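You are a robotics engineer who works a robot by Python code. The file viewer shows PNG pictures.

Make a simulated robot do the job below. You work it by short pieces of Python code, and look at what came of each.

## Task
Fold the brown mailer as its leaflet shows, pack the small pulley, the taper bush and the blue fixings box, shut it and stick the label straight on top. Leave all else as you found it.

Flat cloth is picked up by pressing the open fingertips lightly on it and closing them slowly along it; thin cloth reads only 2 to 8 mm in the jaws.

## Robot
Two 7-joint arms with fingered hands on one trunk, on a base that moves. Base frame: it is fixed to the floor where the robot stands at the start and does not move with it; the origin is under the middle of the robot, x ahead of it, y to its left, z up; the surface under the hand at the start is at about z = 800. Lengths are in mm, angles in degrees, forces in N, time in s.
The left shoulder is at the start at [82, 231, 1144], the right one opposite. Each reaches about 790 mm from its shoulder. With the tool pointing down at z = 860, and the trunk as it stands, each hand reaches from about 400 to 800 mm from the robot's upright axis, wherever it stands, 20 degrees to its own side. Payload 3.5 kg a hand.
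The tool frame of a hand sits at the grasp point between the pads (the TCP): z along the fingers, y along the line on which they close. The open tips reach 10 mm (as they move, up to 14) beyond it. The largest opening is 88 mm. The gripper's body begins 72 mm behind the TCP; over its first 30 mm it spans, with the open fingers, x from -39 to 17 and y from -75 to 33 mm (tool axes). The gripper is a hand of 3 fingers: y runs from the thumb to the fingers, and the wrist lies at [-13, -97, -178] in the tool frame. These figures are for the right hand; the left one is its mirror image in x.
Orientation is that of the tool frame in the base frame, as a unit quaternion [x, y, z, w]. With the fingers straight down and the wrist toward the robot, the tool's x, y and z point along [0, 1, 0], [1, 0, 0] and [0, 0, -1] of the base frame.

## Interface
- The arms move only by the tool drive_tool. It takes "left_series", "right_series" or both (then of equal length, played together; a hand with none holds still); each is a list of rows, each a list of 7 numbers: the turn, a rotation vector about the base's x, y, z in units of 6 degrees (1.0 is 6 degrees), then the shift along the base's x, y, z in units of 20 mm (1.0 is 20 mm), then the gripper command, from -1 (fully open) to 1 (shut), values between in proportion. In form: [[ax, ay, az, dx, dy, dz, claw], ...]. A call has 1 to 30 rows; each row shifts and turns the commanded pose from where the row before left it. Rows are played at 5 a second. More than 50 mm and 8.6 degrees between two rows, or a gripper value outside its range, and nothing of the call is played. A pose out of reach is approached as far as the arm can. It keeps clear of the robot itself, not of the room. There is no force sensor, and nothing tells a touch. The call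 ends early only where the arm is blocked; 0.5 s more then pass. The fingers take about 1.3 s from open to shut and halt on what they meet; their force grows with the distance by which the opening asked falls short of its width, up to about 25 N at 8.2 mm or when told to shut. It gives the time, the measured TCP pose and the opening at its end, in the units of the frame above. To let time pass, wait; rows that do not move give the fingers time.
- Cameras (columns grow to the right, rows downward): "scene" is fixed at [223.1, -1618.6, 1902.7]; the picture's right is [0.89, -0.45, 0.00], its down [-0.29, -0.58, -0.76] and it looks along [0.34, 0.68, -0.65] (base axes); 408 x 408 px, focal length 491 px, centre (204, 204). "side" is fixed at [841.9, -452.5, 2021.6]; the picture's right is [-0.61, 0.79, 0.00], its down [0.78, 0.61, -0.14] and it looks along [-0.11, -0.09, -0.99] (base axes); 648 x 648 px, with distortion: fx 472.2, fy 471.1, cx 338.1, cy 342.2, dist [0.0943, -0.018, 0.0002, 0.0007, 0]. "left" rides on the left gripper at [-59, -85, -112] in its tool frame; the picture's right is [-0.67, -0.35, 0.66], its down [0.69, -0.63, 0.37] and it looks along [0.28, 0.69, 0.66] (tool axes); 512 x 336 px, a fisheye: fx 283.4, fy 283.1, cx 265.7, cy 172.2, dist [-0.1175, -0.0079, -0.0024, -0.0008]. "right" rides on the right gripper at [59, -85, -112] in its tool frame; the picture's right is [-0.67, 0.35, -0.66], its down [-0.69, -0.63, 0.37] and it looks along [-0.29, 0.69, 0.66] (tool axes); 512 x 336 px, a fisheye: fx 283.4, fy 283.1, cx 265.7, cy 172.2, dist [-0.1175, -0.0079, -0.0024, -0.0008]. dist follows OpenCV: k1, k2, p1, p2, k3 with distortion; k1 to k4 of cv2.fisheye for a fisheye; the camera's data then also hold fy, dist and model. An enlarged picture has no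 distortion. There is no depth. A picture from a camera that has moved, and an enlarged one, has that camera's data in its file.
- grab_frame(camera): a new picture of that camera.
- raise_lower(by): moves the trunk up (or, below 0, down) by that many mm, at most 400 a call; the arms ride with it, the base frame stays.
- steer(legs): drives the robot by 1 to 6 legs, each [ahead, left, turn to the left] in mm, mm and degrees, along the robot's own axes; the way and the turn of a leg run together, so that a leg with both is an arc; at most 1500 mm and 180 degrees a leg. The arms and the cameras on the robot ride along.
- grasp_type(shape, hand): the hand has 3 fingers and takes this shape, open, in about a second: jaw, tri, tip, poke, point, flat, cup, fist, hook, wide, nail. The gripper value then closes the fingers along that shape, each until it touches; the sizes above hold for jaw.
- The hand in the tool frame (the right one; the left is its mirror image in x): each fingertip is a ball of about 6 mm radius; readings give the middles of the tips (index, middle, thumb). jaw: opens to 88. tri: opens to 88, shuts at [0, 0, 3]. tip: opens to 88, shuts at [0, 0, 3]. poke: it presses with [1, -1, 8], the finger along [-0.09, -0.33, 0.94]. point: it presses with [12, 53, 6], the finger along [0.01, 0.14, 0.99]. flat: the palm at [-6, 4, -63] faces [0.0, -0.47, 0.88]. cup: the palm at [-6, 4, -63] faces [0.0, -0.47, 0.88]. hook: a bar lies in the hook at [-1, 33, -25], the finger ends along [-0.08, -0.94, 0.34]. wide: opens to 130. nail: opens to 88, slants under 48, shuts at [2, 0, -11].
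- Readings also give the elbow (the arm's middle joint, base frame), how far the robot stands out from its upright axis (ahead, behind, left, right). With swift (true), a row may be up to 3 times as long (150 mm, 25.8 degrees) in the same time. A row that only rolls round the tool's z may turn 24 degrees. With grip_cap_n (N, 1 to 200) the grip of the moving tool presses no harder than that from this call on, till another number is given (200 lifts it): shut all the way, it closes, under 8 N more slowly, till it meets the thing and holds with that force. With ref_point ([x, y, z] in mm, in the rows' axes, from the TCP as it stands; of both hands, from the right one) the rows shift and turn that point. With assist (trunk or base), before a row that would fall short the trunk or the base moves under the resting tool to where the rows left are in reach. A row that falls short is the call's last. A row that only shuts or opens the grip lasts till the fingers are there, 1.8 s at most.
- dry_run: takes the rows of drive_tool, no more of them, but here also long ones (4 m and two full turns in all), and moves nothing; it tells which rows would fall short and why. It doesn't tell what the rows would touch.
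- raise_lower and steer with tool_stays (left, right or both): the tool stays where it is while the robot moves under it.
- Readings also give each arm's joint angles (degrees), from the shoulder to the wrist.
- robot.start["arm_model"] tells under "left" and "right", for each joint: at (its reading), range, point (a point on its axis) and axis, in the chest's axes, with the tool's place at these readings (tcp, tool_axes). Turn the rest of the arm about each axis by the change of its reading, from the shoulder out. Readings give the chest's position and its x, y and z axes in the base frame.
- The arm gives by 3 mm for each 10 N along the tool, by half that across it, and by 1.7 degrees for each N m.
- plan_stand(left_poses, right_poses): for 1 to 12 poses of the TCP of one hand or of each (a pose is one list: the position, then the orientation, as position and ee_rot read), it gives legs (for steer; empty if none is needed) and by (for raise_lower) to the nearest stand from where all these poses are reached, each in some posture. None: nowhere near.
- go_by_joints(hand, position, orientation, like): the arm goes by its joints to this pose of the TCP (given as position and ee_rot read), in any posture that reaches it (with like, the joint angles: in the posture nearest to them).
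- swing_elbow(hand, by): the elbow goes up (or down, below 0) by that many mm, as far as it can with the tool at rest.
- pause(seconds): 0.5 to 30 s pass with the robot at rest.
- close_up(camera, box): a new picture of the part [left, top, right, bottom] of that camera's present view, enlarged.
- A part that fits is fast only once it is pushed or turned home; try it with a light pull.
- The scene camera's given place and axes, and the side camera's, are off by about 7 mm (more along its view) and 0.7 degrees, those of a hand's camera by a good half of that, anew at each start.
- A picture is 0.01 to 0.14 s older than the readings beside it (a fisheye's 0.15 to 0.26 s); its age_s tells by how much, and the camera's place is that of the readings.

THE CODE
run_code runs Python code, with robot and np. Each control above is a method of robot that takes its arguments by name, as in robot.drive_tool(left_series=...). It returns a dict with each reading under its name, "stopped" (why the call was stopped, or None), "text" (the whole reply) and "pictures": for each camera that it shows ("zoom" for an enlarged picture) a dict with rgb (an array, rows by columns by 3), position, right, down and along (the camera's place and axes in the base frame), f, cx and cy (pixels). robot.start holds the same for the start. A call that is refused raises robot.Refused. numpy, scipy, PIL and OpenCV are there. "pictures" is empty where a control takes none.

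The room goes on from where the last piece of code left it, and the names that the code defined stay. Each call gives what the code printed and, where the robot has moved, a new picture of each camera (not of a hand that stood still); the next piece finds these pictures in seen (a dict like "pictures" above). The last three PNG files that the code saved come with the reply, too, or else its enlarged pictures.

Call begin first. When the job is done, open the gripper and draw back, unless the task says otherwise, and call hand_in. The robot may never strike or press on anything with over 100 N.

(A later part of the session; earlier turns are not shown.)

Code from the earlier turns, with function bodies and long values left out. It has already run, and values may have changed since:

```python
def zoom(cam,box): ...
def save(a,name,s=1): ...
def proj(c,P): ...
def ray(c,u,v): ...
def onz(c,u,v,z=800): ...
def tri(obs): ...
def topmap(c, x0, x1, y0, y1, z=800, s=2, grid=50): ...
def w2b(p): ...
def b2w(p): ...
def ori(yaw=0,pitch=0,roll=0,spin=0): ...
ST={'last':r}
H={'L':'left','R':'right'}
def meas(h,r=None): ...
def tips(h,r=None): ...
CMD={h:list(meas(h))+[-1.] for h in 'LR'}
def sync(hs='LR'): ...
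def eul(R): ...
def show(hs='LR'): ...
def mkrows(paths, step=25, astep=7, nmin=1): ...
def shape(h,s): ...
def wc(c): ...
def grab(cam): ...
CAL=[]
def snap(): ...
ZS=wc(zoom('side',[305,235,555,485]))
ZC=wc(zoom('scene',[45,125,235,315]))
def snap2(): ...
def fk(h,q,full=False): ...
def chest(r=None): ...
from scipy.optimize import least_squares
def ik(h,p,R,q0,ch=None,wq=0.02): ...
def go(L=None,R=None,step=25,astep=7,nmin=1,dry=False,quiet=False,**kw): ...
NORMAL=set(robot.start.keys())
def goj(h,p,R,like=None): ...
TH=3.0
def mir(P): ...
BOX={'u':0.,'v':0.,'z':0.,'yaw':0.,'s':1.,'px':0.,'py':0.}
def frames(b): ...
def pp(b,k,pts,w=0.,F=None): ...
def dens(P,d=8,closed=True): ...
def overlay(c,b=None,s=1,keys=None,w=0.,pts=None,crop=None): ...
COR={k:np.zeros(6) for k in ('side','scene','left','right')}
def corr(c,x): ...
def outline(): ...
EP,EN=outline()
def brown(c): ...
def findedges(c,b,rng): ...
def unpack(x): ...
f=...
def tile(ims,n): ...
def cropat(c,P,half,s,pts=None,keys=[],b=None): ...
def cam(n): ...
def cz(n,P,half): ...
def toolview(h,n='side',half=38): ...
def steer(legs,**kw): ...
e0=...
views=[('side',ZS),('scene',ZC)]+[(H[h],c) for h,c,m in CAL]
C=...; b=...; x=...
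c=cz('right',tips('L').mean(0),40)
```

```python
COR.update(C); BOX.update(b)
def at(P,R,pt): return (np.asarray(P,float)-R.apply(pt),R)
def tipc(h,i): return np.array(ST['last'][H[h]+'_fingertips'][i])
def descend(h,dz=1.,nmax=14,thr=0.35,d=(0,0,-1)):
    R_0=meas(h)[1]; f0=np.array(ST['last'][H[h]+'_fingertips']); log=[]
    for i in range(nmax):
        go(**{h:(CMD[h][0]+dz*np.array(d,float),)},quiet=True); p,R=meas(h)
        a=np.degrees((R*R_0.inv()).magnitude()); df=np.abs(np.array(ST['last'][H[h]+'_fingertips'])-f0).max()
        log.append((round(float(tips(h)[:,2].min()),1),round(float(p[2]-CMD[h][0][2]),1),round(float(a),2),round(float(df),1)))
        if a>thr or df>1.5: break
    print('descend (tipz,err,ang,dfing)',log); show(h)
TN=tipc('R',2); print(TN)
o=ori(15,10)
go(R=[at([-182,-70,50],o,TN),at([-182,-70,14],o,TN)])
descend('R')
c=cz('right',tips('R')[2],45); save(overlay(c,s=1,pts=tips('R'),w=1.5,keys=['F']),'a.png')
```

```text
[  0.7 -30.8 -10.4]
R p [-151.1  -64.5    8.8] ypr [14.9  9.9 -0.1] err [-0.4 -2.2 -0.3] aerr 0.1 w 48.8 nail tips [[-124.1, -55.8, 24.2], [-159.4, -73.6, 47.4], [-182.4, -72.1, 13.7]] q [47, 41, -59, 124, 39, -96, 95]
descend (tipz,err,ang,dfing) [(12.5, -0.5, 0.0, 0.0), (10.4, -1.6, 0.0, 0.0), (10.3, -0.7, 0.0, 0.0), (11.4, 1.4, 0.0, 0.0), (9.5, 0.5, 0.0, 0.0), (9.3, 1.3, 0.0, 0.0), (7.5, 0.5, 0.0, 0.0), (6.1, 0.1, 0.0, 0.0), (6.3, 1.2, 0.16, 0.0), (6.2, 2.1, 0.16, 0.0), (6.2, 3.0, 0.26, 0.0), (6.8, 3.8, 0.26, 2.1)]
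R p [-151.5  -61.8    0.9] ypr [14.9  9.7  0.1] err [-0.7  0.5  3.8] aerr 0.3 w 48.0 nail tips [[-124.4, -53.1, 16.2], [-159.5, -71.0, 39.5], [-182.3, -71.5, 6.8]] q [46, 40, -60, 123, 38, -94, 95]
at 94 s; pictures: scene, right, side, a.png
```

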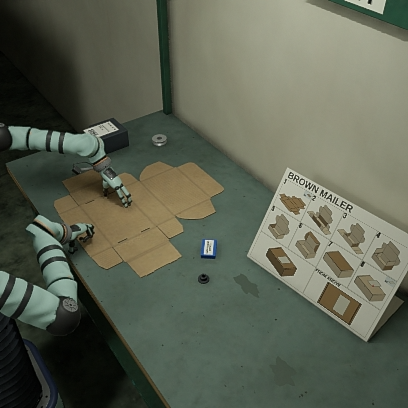

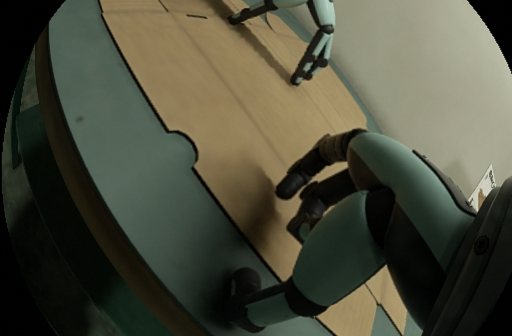

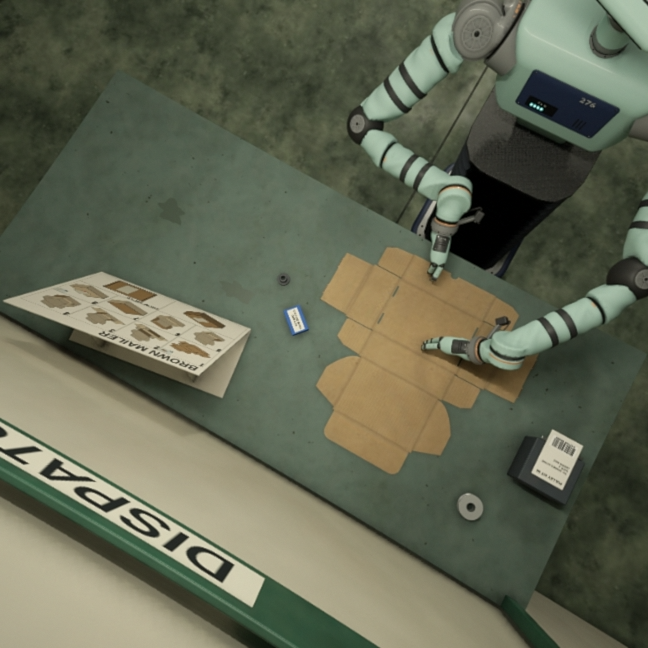

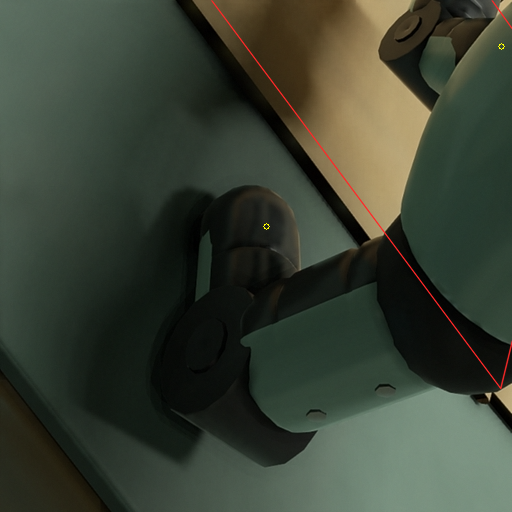

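```python
def rel(h,d,**kw): return go(**{h:(CMD[h][0]+np.array(d,float),)},**kw)
rel('R',[0,0,2],quiet=True)
ims=[]
for d in (14,5,5):
    rel('R',[d,0,0],step=3); ST['last']=robot.pause(seconds=0.5)
    c=cz('right',tips('R')[2]+[10,0,0],60); ims.append(overlay(c,s=1,pts=tips('R'),w=1.5,keys=['F']))
save(tile(ims,3),'a.png')
```

```text
R p [-137.8  -63.9    0.3] ypr [14.9  9.7  0.1] err [-1.  -1.6  1.2] aerr 0.3 w 48.7 nail tips [[-110.7, -55.2, 15.6], [-145.9, -73.0, 38.9], [-169.3, -72.2, 6.7]] q [48, 40, -59, 121, 38, -92, 93]
R p [-132.3  -62.4    1.3] ypr [14.9  9.7  0.1] err [-0.5 -0.1  2.2] aerr 0.3 w 48.6 nail tips [[-105.2, -53.7, 16.6], [-140.4, -71.5, 39.9], [-162.9, -71.6, 7.1]] q [48, 40, -59, 120, 38, -91, 93]
R p [-129.6  -63.4    1.5] ypr [15.   9.4 -0. ] err [-2.9 -1.1  2.4] aerr 0.6 w 48.6 nail tips [[-102.5, -54.6, 16.6], [-137.5, -72.4, 40.2], [-162.4, -72.1, 6.6]] q [49, 40, -59, 119, 39, -90, 93]
at 99 s; pictures: scene, right, side, a.png
```

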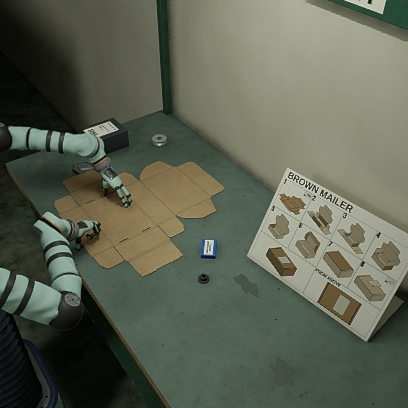

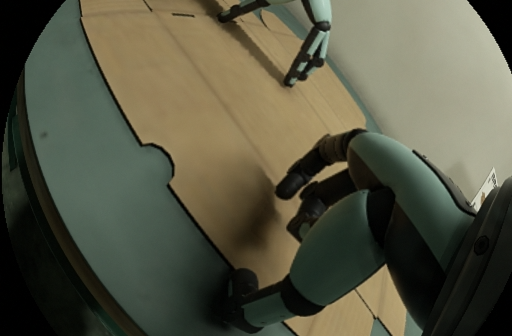

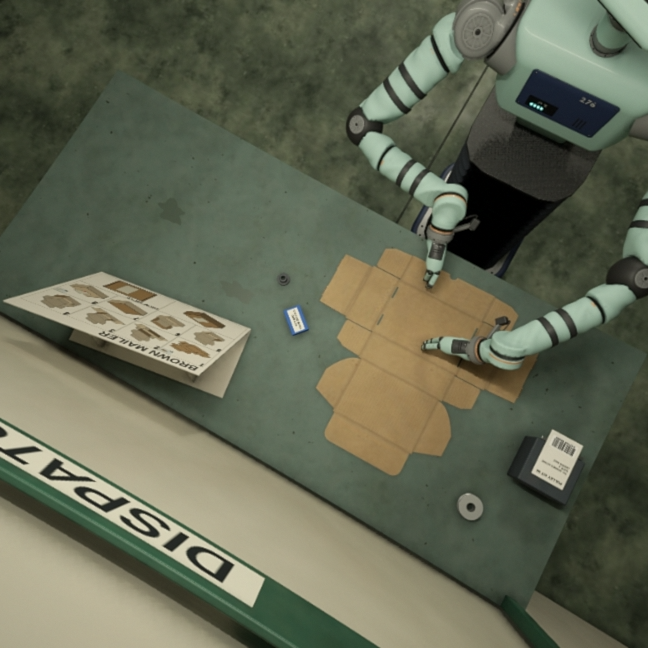

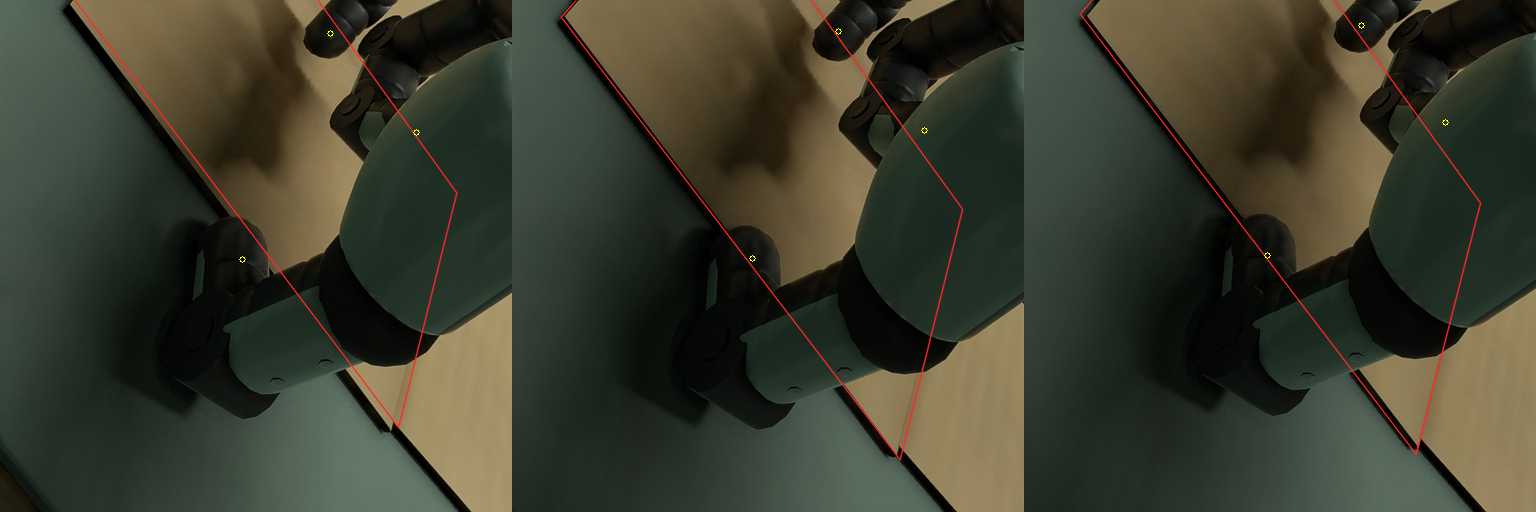

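```python
ims=[]
for d in ([0,0,8],[2,0,10]):
    rel('R',d,step=2); ST['last']=robot.pause(seconds=0.5)
    c=cz('right',tips('R')[2]+[10,0,0],90); ims.append(overlay(c,s=1,pts=tips('R'),w=1.5,keys=['F']))
save(tile(ims,2),'a.png')
```

```text
R p [-126.8  -64.5    6.7] ypr [14.9 10.  -0. ] err [ 0.  -2.1 -0.4] aerr 0.1 w 47.3 nail tips [[-99.8, -55.7, 22.2], [-135.1, -73.6, 45.3], [-157.1, -72.6, 12.6]] q [49, 41, -59, 120, 39, -91, 93]
R p [-124.3  -63.2   14.8] ypr [14.9 10.1  0. ] err [ 0.5 -0.9 -2.3] aerr 0.2 w 48.3 nail tips [[-97.3, -54.5, 30.3], [-132.6, -72.4, 53.4], [-154.6, -71.3, 20.7]] q [50, 41, -58, 120, 41, -92, 93]
at 103 s; pictures: scene, right, side, a.png
```

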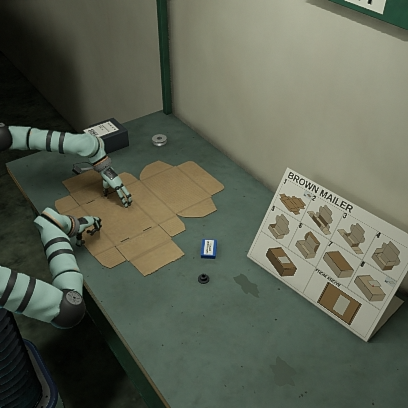

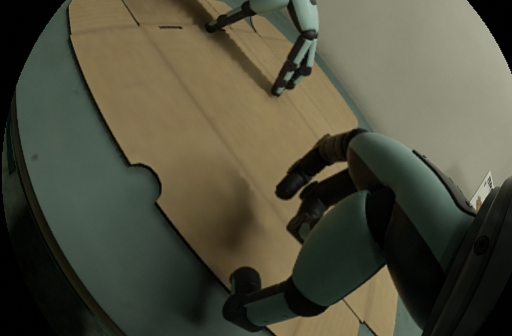

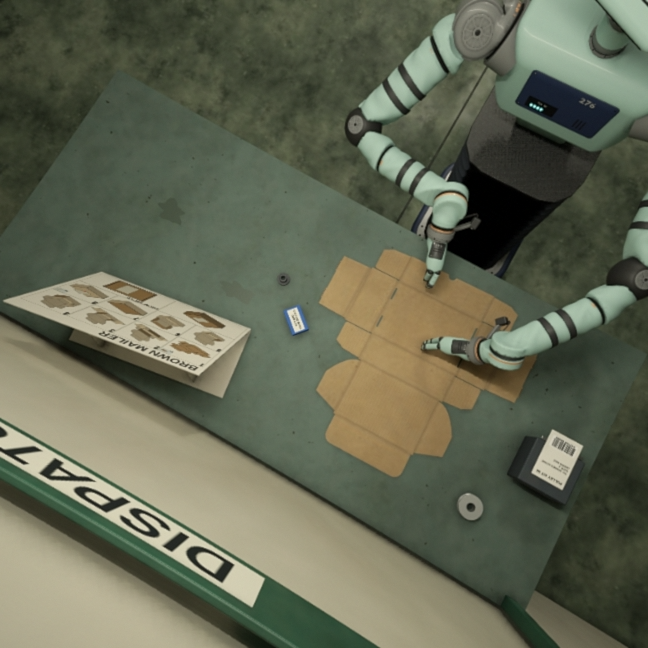

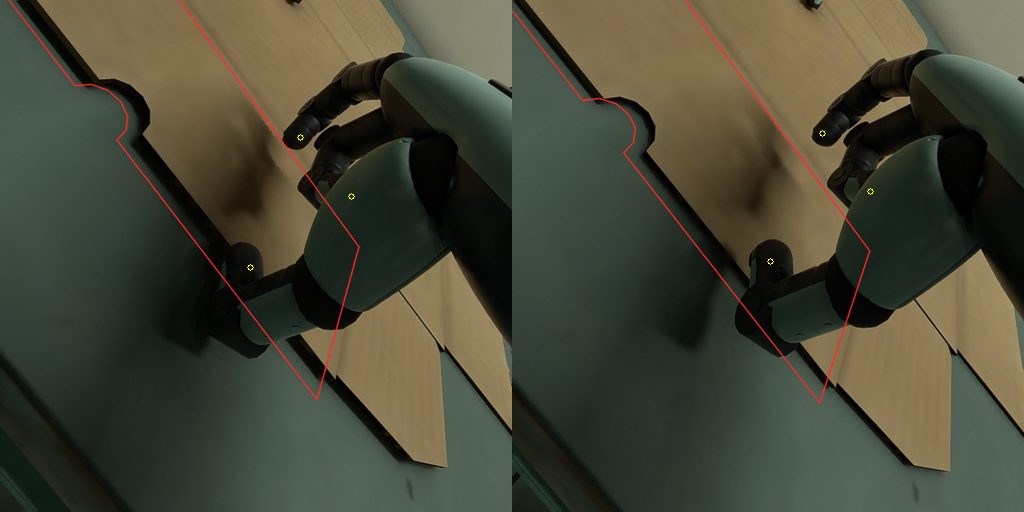

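```python
def fitflat(sel=None,cams=('side','scene'),half=(125,90)):
    global EP,EN
    cs=[cz(n,[BOX['u']+90,BOX['v'],0],hf) for n,hf in zip(cams,half)]
    for rng in (20,10,5):
        obs=[findedges(c,BOX,rng) for c in cs]
        if sel is not None: obs=[[a for a in o if sel(EP[a[0]])] for o in obs]
        def f(x):
            b=dict(BOX,u=x[0],v=x[1],yaw=x[2]); P=pp(b,'base',EP,TH/2)
            return np.concatenate([((proj(c,P[[a[0] for a in o]])-np.array([a[1] for a in o]))*np.array([a[2] for a in o])).sum(1) for c,o in zip(cs,obs) if o])
        s=least_squares(f,[BOX['u'],BOX['v'],BOX['yaw']],loss='cauchy'); BOX.update(u=s.x[0],v=s.x[1],yaw=s.x[2])
    print('box',s.x.round(2).tolist(),[len(o) for o in obs],round(np.median(np.abs(s.fun)),2)); return cs
rel('R',[-20,0,40],quiet=True); shape('R','jaw')
rel('L',[0,0,25],quiet=True)
fitflat()
go(L=[([35,10,30],ori(-70)),([35,10,13],)],step=10); rel('L',[0,0,-9],step=3)
cs=fitflat()
TN=tipc('R',2); print(TN)
o=ori(15,12)
e=pp(BOX,'base',[(-154.5,18)])[0]; print(e)
go(R=[at([e[0]-14,e[1],50],o,TN),at([e[0]-14,e[1],11],o,TN)])
descend('R',thr=0.12)
save(overlay(cs[0],s=1.5,w=1.5),'a.png')
```

```text
box [-0.6, -3.86, 1.61] [189, 150] 0.25
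L p [35.6 10.1 12.7] ypr [-70.1   0.1  -0.3] err [ 0.6  0.1 -0.3] aerr 0.3 w 88.1 jaw tips [[47.9, -37.1, 11.0], [60.5, -32.9, 9.3], [18.7, 57.5, 11.6]] q [81, 24, -67, 46, 117, -60, -28]
L p [34.5 11.9 11.2] ypr [-69.8   1.2   0.2] err [-0.5  1.9  7.2] aerr 1.3 w 86.5 jaw tips [[47.0, -35.2, 10.4], [60.5, -32.2, 10.0], [17.3, 59.1, 9.0]] q [80, 23, -66, 45, 117, -59, -29]
box [-0.64, -3.85, 1.62] [187, 146] 0.25
[ -0.4 -50.5   1.2]
[-155.8    9.8    1.5]
R p [-123.    21.6   22.3] ypr [14.8 11.8 -0. ] err [-0.6 -1.3 -0.4] aerr 0.3 w 86.8 jaw tips [[-78.8, 39.2, 28.6], [-73.9, 25.7, 29.8], [-170.5, 8.7, 10.8]] q [56, 26, -62, 111, 39, -100, 99]
descend (tipz,err,ang,dfing) [(10.8, 0.6, 0.0, 0.0), (10.7, 1.5, 0.0, 0.0), (9.2, 1.0, 0.0, 0.0), (7.9, 0.7, 0.0, 0.0), (6.6, 0.4, 0.0, 0.0), (5.2, -0.3, 0.0, 0.9), (4.6, 0.5, 0.06, 1.5), (4.9, 1.5, 0.34, 1.1)]
R p [-122.6   21.2   16.2] ypr [14.8 11.5  0. ] err [-0.2 -1.7  1.5] aerr 0.5 w 80.8 jaw tips [[-77.3, 38.0, 22.9], [-73.4, 25.3, 23.5], [-170.7, 9.2, 4.9]] q [56, 26, -62, 111, 38, -99, 98]
at 119 s; pictures: scene, right, left, side, a.png
```

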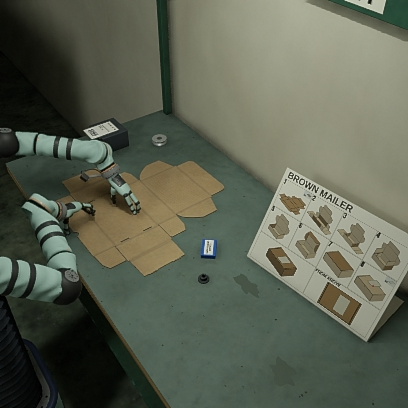

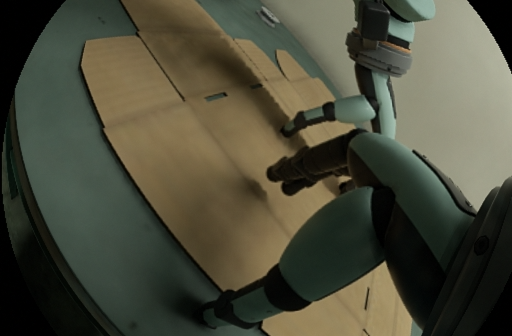

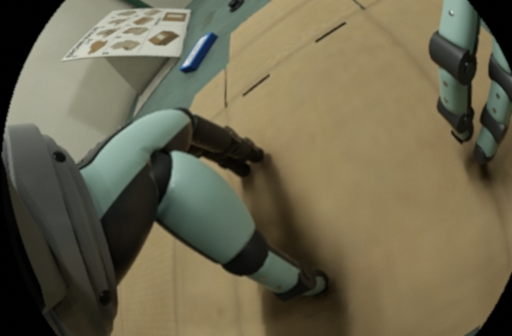

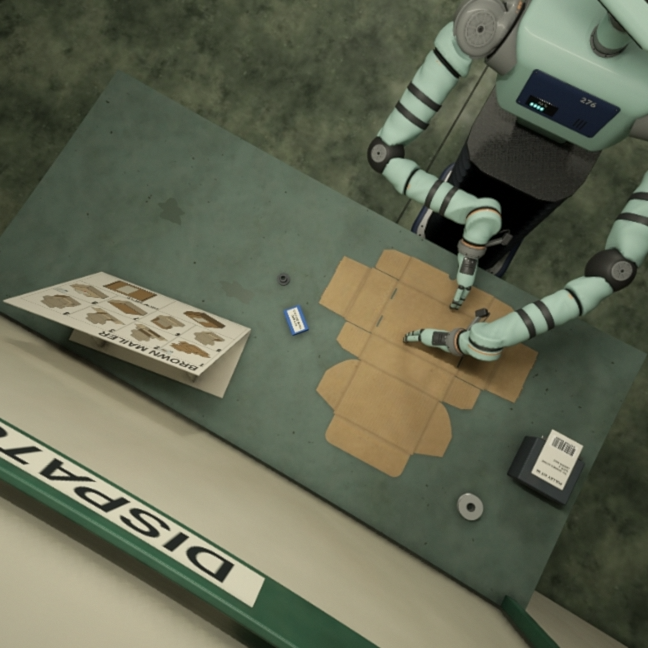

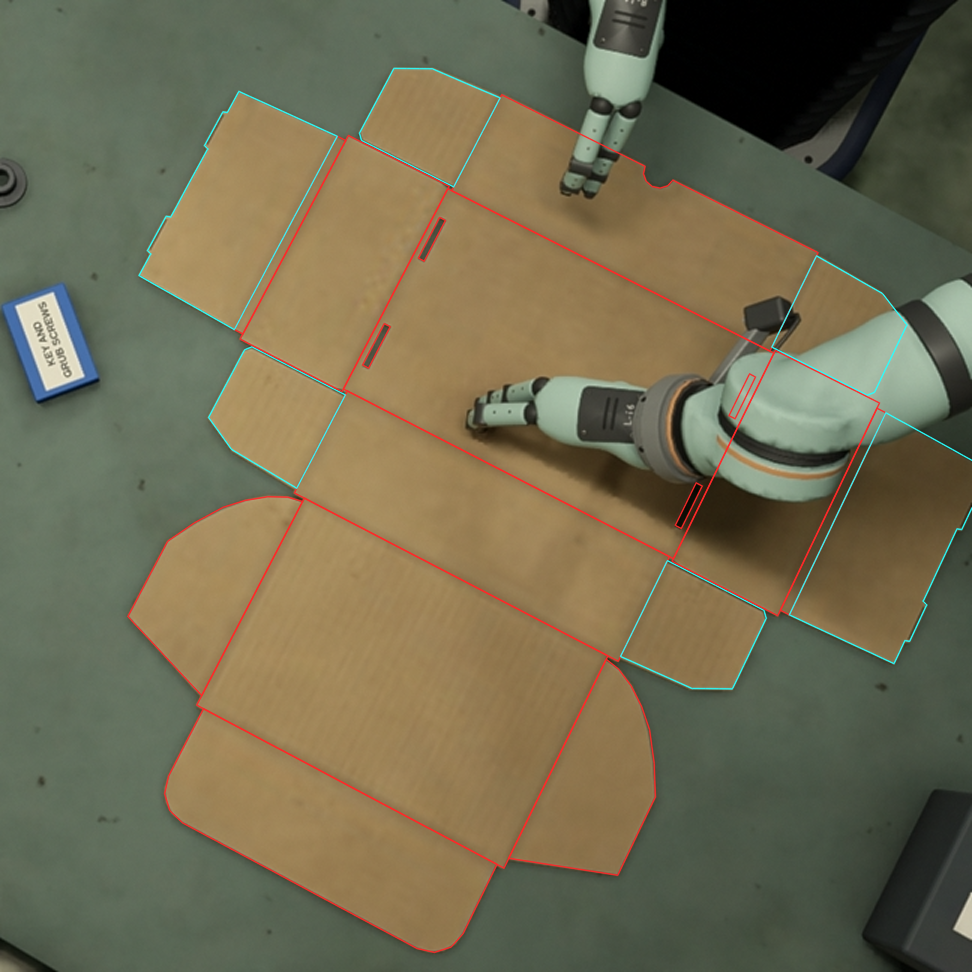

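```python
def bp(u,v,z=0):  # box coords -> work coords (z above table)
    a=np.radians(BOX['yaw']); return np.array([BOX['u']+u*np.cos(a)-v*np.sin(a),BOX['v']+u*np.sin(a)+v*np.cos(a),z])
rel('R',[0,0,8],quiet=True)
o=ori(3,12)
go(R=[at(bp(-166,-20,12),o,TN),at(bp(-166,-20,5.3),o,TN)],step=8,quiet=True)
go(R=[at(bp(-155.5,-20,5.3),o,TN)],step=2)
def arcF(phi,r,v=-20): # phi: angle of the tip centre about the front crease
    a=np.radians(phi); return bp(-78-r*np.cos(a),v,1.5+r*np.sin(a))
go(R=[at(arcF(ph,77.5-ph*0.06),ori(3,12+ph*0.4),TN) for ph in range(5,36,3)],step=6)
ST['last']=robot.pause(seconds=0.5)
c=cz('scene',[-100,0,30],50); save(overlay(c,s=2,keys=[],pts=tips('R')),'a.png')
```

```text
R p [-107.1  -26.5   17.8] ypr [ 3.2 12.1  0.1] err [-0.6 -1.2  0.8] aerr 0.3 w 84.9 jaw tips [[-59.3, -19.2, 24.9], [-58.1, -32.3, 25.5], [-157.9, -29.4, 7.1]] q [52, 29, -59, 112, 39, -107, 106]
R p [-94.8 -26.   67.1] ypr [ 3.2 26.  -0. ] err [ 0.2 -1.  -0.9] aerr 0.1 w 82.1 jaw tips [[-50.1, -19.0, 85.5], [-49.1, -32.1, 86.3], [-138.0, -28.5, 44.6]] q [54, 30, -60, 118, 27, -109, 109]
at 131 s; pictures: scene, right, side, a.png
```

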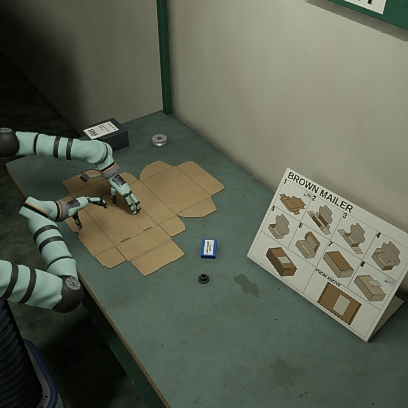

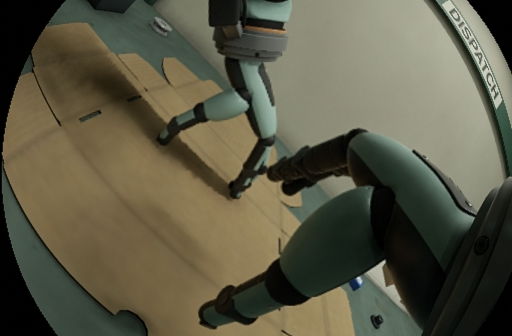

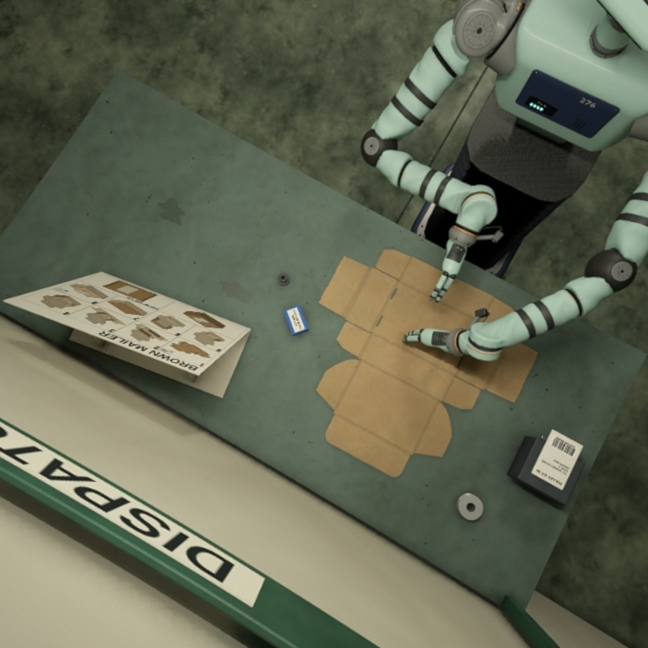

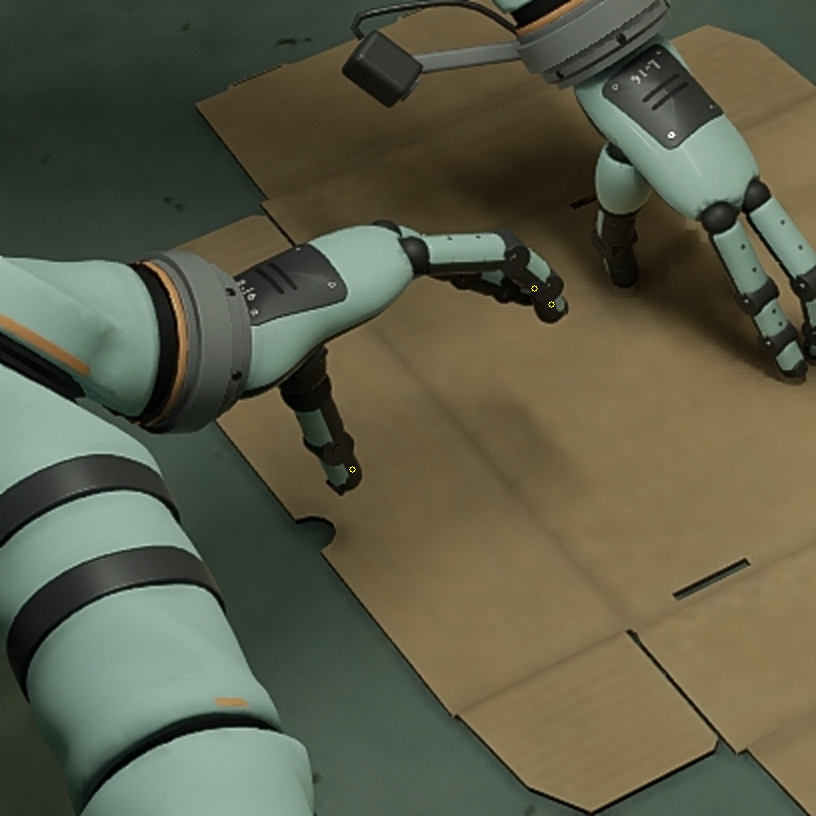

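```python
fitflat()
shape('R','poke'); TN=tipc('R',0); print(TN)
def trial(o,TN,ztip,upush,lift=14,v=-22,u0=-168):
    go(R=[at(bp(u0,v,25),o,TN),at(bp(u0,v,10),o,TN),at(bp(u0,v,ztip),o,TN)],step=12,quiet=True); print('down',tips('R')[[0,2]].round(1).tolist())
    go(R=[at(bp(upush,v,ztip),o,TN)],step=4)
    go(R=[at(bp(upush+1.5,v,ztip+lift),o,TN)],step=5)
    c=cz('scene',bp(-130,-100,0),34); return overlay(c,s=2,keys=['F','eFR'],w=1.5)
im=trial(ori(3,15),TN,4,-156.5)
save(im,'a.png')
```

```text
box [-0.44, -4.07, 1.62] [189, 147] 0.25
[1.2 5.  3.1]
down [[-173.2, -32.8, 5.1], [-186.6, -30.0, 40.5]]
R p [-161.5  -33.2    7.5] ypr [ 3.4 15.2 -0.1] err [ 0.3 -1.2  1.8] aerr 0.4 w 0.0 poke tips [[-163.3, -31.9, 5.7], [-173.7, -42.3, 44.9], [-173.6, -29.2, 39.9]] q [45, 29, -62, 122, 31, -114, 111]
R p [-160.4  -33.3   18.6] ypr [ 3.4 15.1 -0.2] err [-0.1 -1.3 -1.1] aerr 0.4 w 0.0 poke tips [[-158.8, -32.0, 16.0], [-172.6, -42.3, 56.0], [-172.6, -29.2, 51.2]] q [45, 29, -61, 123, 34, -116, 111]
at 145 s; pictures: scene, right, side, a.png
```

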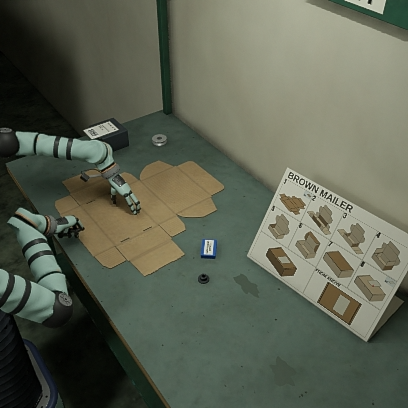

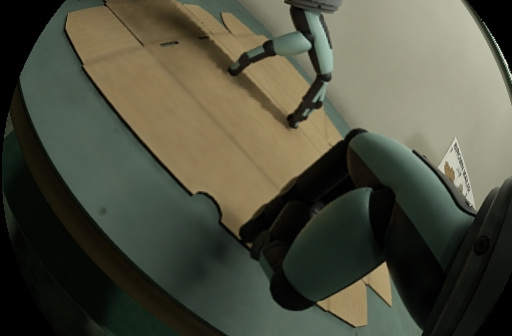

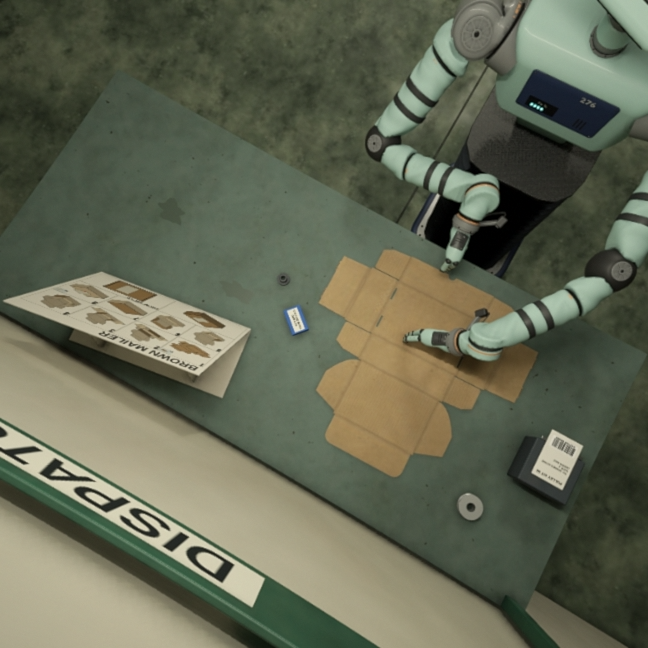

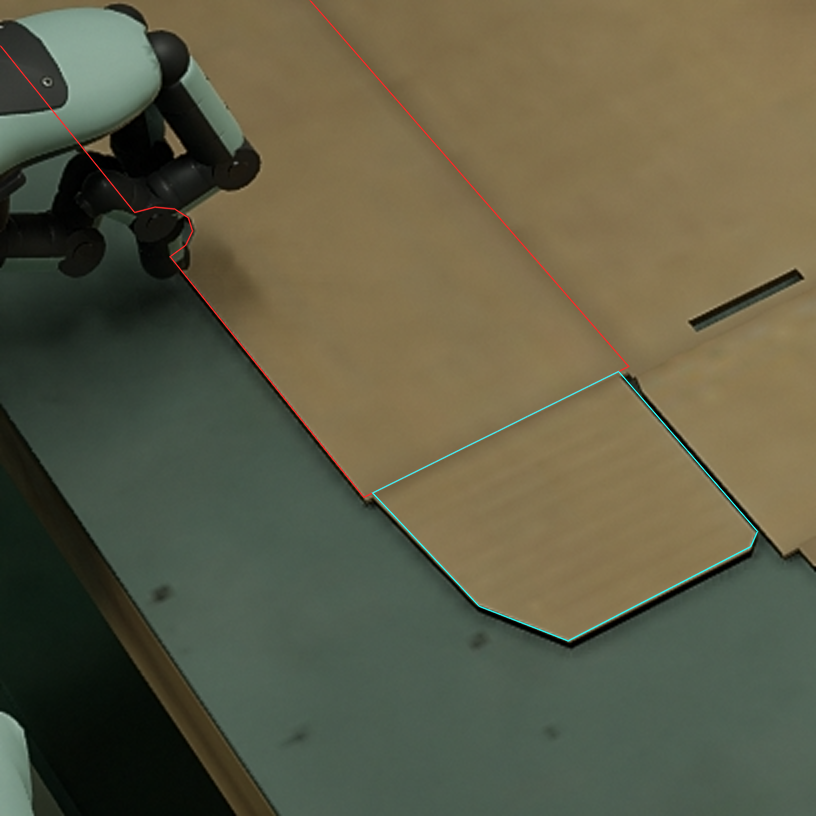

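```python
rel('R',[-15,0,25],quiet=True)
shape('R','jaw'); TN=tipc('R',2); print(TN)
o=ori(3,30); v=-22
go(R=[at(bp(-168,v,25),o,TN),at(bp(-168,v,10),o,TN),at(bp(-168,v,4.5),o,TN)],step=12,quiet=True)
def tb(h,i):
    t=tips(h)[i]-bp(0,0,0); a=np.radians(-BOX['yaw']); return np.array([t[0]*np.cos(a)-t[1]*np.sin(a),t[0]*np.sin(a)+t[1]*np.cos(a),t[2]])
for u in (-163,-160,-157,-154,-151):
    go(R=[at(bp(u,v,4.5),o,TN)],step=4,quiet=True); print(u,tb('R',2),tipc('R',2),eul(meas('R')[1]),'L',tb('L',0),tb('L',2))
ims=[overlay(cz('scene',bp(-130,-80,0),34),s=1.5,keys=['F','eFR'],w=1.5)]
go(R=[at(bp(-150,v,16),o,TN)],step=6); print(tb('R',2),tipc('R',2))
ims.append(overlay(cz('scene',bp(-130,-80,0),34),s=1.5,keys=['F','eFR'],w=1.5))
save(tile(ims,2),'a.png')
```

```text
[ -0.1 -48.1   2.6]
-163 [-169.3  -23.7    7.6] [ -0.1 -52.3   0.1] [ 3.1 29.4 -0.1] L [ 46.6 -34.2  10.1] [21.1 56.8  8.9]
-160 [-157.9  -22.9    7.6] [  1.3 -44.7   1.8] [ 3.2 29.7 -0.2] L [ 47.  -33.2  10.1] [19.8 57.9  8.5]
-157 [-156.4  -23.6    8.7] [  0.4 -46.3   0.6] [ 3.2 29.7 -0.2] L [ 46.4 -33.5   9.8] [19.4 57.6  8.4]
-154 [-155.3  -22.8    7.7] [  0.7 -46.1   1. ] [ 3.2 29.6 -0.1] L [ 46.3 -34.3  10.5] [20.7 57.2  9.5]
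-151 [-152.9  -23.1    8.7] [  0.4 -47.4   0.9] [ 3.3 29.4 -0.2] L [ 46.4 -34.   10.6] [19.7 57.3  9.5]
R p [-108.6  -30.2   41. ] ypr [ 3.1 29.9 -0.3] err [ 0.8 -2.1 -1.3] aerr 0.3 w 77.1 jaw tips [[-65.8, -22.7, 62.3], [-64.2, -36.6, 63.1], [-148.3, -31.2, 17.1]] q [52, 32, -67, 118, 18, -107, 114]
[-148.6  -23.    17.1] [  1.1 -46.3   1. ]
at 160 s; pictures: scene, right, side, a.png
```

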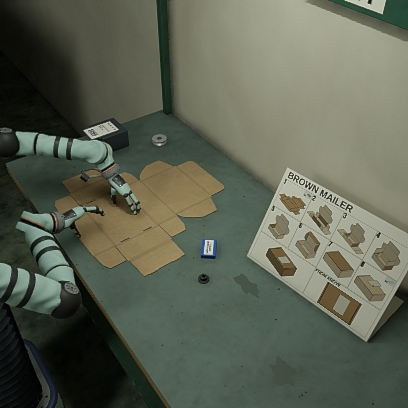

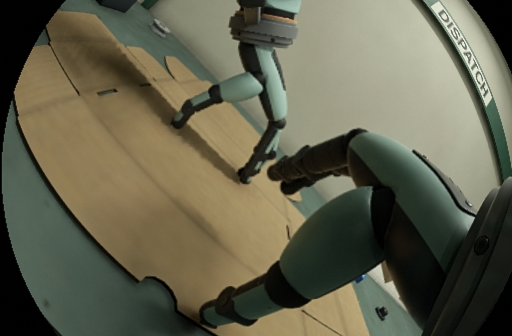

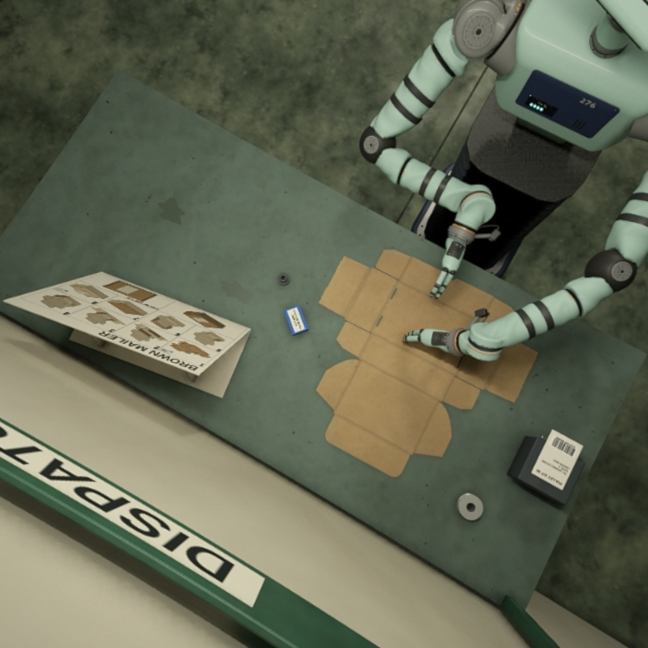

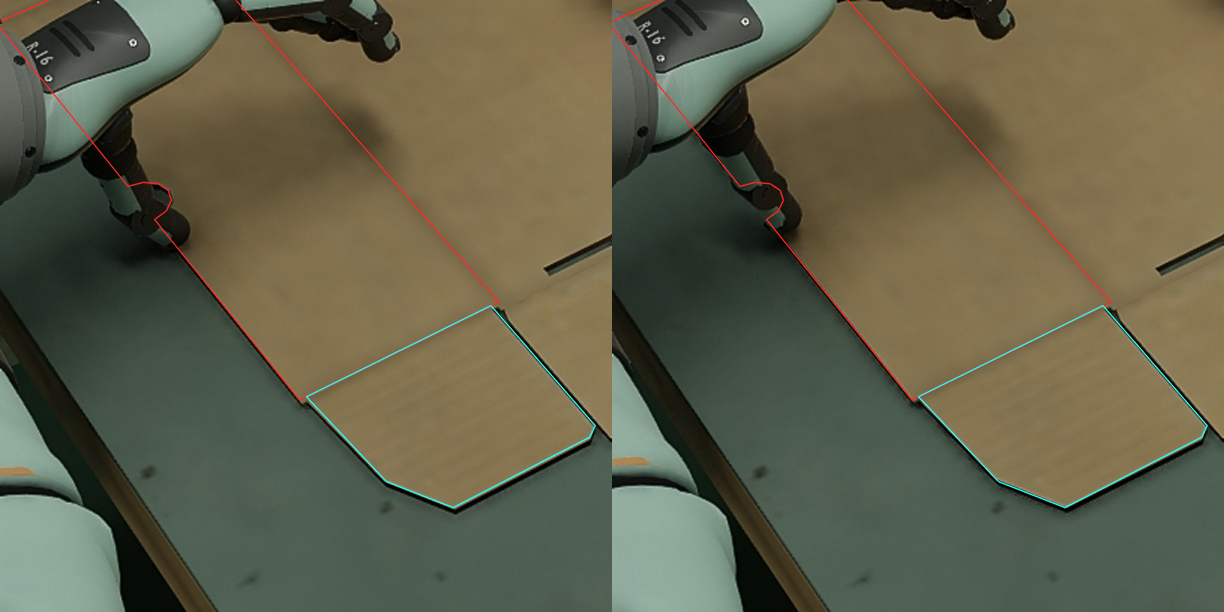

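```python
rel('R',[-25,0,20],quiet=True)
shape('R','nail'); go(R=(None,None,-0.1),quiet=True); robot.pause(seconds=0.5); go(R=(None,),quiet=True); TN=tipc('R',2); print(TN)
o=ori(3,5); v=-22
go(R=[at(bp(-168,v,25),o,TN),at(bp(-168,v,10),o,TN),at(bp(-168,v,4.8),o,TN)],step=12,quiet=True)
ims=[]
for u in (-163,-160,-157,-154,-151):
    go(R=[at(bp(u,v,4.8),o,TN)],step=4,quiet=True); print(u,tb('R',2),tb('R',0),tipc('R',2),eul(meas('R')[1]),'L',tb('L',0),tb('L',2))
    if u in(-157,-151): ims.append(overlay(cz('right',tips('R')[2],40),s=1,keys=[]))
ims.append(overlay(cz('scene',bp(-130,-80,0),34),s=1.25,keys=['F','eFR'],w=1.5))
go(R=[at(bp(-150,v,14),o,TN)],step=5); print(tb('R',2),tipc('R',2))
ims.append(overlay(cz('scene',bp(-130,-80,0),34),s=1.25,keys=['F','eFR'],w=1.5))
save(tile(ims,2),'a.png')
```

```text
[  0.7 -31.5 -10.8]
-163 [-163.7  -23.6    7.5] [-103.1  -21.9   11.1] [ -0.1 -31.  -11.4] [3.2 4.8 0.2] L [ 46.6 -34.9  10.7] [20.1 54.8 10.7]
-160 [-161.4  -24.3    7.8] [-100.8  -22.6   11.2] [ -0.1 -31.  -11.4] [3.2 4.7 0.2] L [ 46.8 -34.9  10.6] [20.1 54.7 10.7]
-157 [-158.   -25.1    8.5] [-97.4 -23.5  12.1] [ -0.1 -31.  -11.4] [3.2 4.8 0.2] L [ 47.1 -35.1  10.6] [20.7 54.9  9. ]
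-154 [-157.6  -23.8    7.3] [-96.2 -22.   11.5] [ -0.1 -31.8 -10.8] [3.3 4.8 0.2] L [ 46.5 -35.1  10.3] [20.3 54.9  9.1]
-151 [-154.9  -23.7    7. ] [-93.5 -21.8  11. ] [ -0.1 -31.8 -10.8] [3.3 4.7 0.2] L [ 46.8 -34.9  10.4] [20.4 55.   8.8]
R p [-118.3  -30.6    4.8] ypr [ 3.2  4.9 -0. ] err [-0.9 -1.2 -1.2] aerr 0.2 w 49.0 nail tips [[-89.6, -29.1, 17.1], [-124.5, -38.1, 44.0], [-149.7, -32.5, 11.7]] q [51, 28, -56, 111, 46, -110, 104]
[-150.   -24.2   11.7] [ -0.2 -30.8  -9.6]
at 181 s; pictures: scene, right, side, a.png
```

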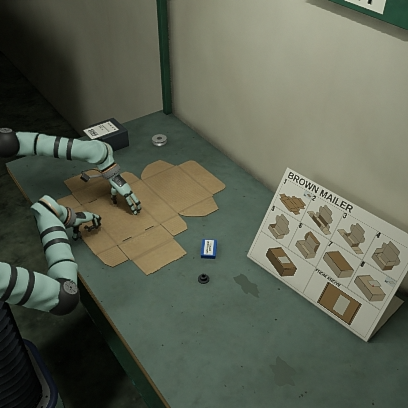

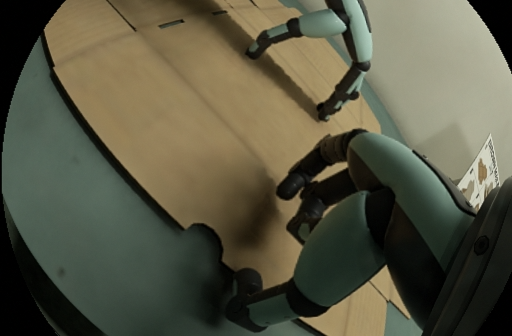

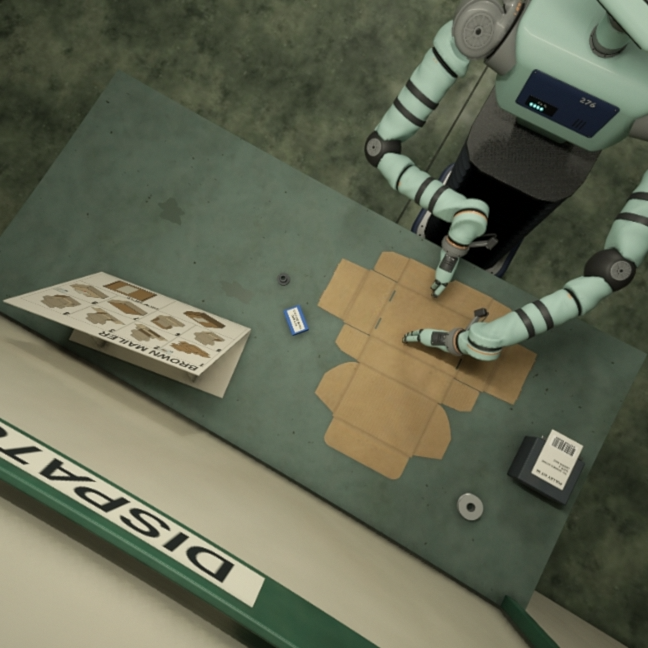

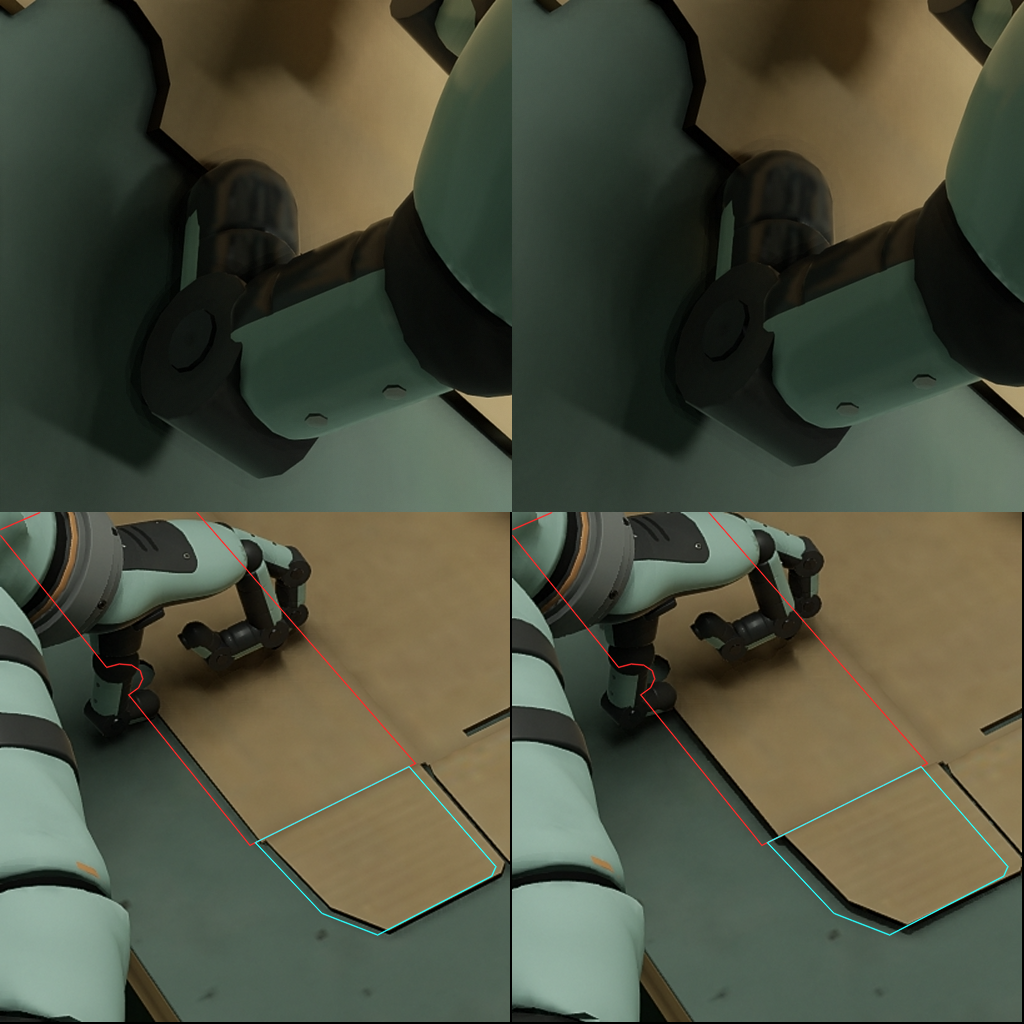

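```python
fitflat(sel=lambda p:p[0]>-78)
t=CMD['R'][0]+CMD['R'][1].apply(TN); d=t-bp(-78,0,1.5); a=np.radians(BOX['yaw']); du=d[0]*np.cos(a)+d[1]*np.sin(a); dv=-d[0]*np.sin(a)+d[1]*np.cos(a)
r0=np.hypot(du,d[2]); p0=np.degrees(np.arctan2(d[2],-du)); print(r0,p0,dv)
go(R=[at(arcF(ph,r0-(ph-p0)*0.05,dv),ori(3,5+(ph-p0)*0.6),TN) for ph in np.arange(p0+4,42,4)],step=8)
c=cz('scene',[-100,0,30],50); save(overlay(c,s=2,keys=[],pts=tips('R')),'a.png')
```

```text
box [6.6, -4.18, 1.72] [141, 119] 0.24
80.0526377012916 8.983339601380461 -21.42923875510539
R p [-96.4 -30.   56.2] ypr [ 3.1 24.4 -0.1] err [ 0.4 -1.3  0.2] aerr 0.2 w 48.3 nail tips [[-73.4, -28.8, 77.4], [-115.2, -38.2, 91.0], [-128.5, -31.5, 53.5]] q [52, 30, -60, 117, 27, -108, 108]
at 187 s; pictures: scene, right, left, side, a.png
```

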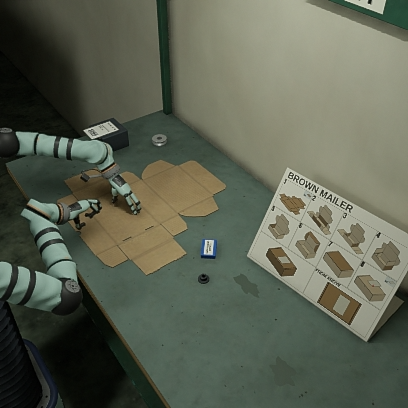

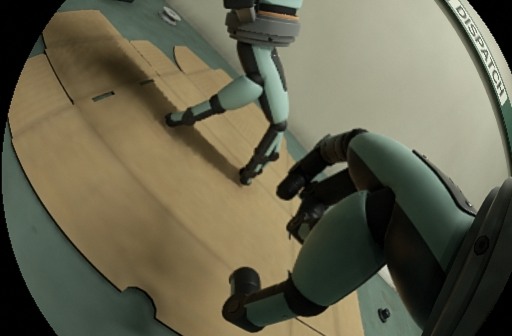

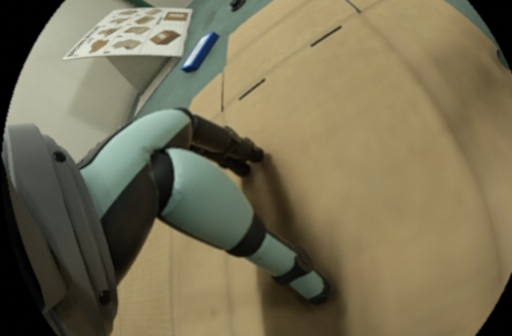

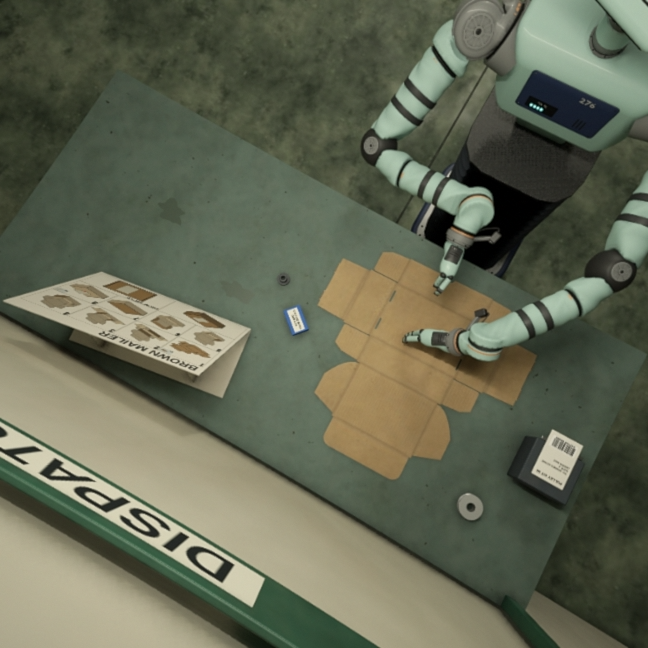

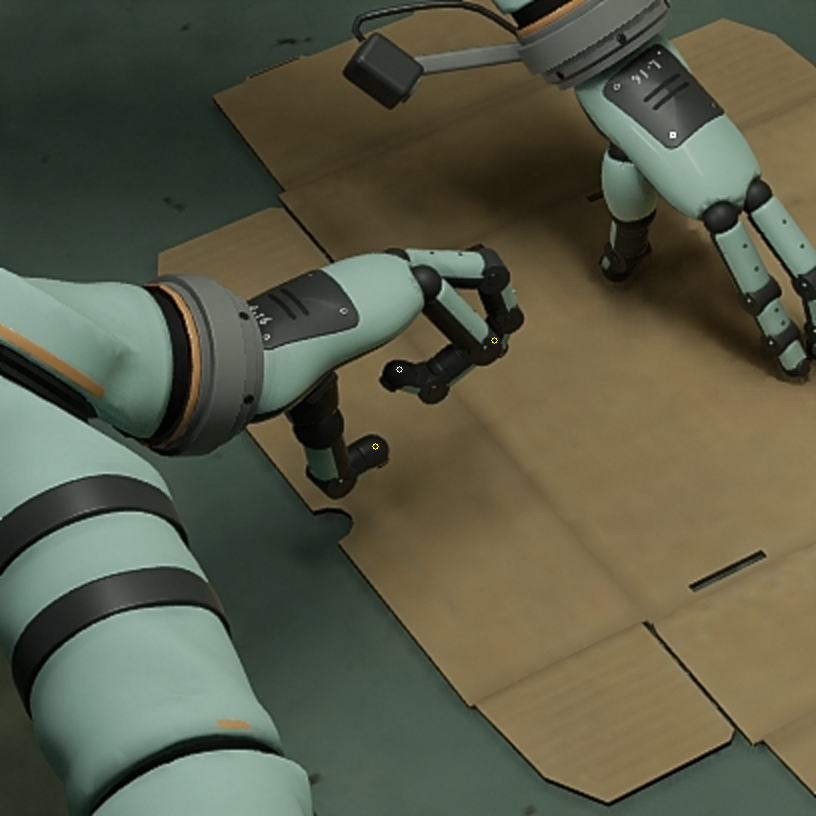

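```python
go(R=[([-110,-60,110],ori(5,10)),([-120,-260,130],ori(10))],quiet=True)
rel('L',[0,0,30],quiet=True); shape('L','jaw')
cs=fitflat()
c=cz('side',[-200,0,0],130); save(topmap(c,-300,-100,-300,300,z=0,s=2,grid=20),'a.png')
go(L=[(bp(15,10,30),ori(-70)),(bp(15,10,13),)],step=10,quiet=True); rel('L',[0,0,-5.5],step=3)
go(L=(CMD['L'][0]+[-50,0,0],ori(-71)),step=8)
fitflat()
```

```text
box [7.19, -3.9, 1.47] [191, 139] 0.25
L p [21.   6.8 12. ] ypr [-70.    0.6   0.1] err [-1.   0.4  4.5] aerr 0.6 w 82.4 jaw tips [[33.3, -40.3, 10.7], [46.1, -37.1, 8.9], [3.6, 54.2, 10.0]] q [80, 26, -70, 52, 115, -56, -24]
L p [-29.3   5.5  10.5] ypr [-70.7   0.8   0.3] err [-1.2 -0.9  3. ] aerr 0.9 w 88.1 jaw tips [[-17.5, -41.7, 9.3], [-4.7, -38.8, 7.6], [-46.1, 53.2, 8.3]] q [78, 35, -74, 73, 106, -50, -11]
box [7.22, -3.86, 1.45] [187, 150] 0.24
at 196 s; pictures: scene, right, left, side, a.png
```

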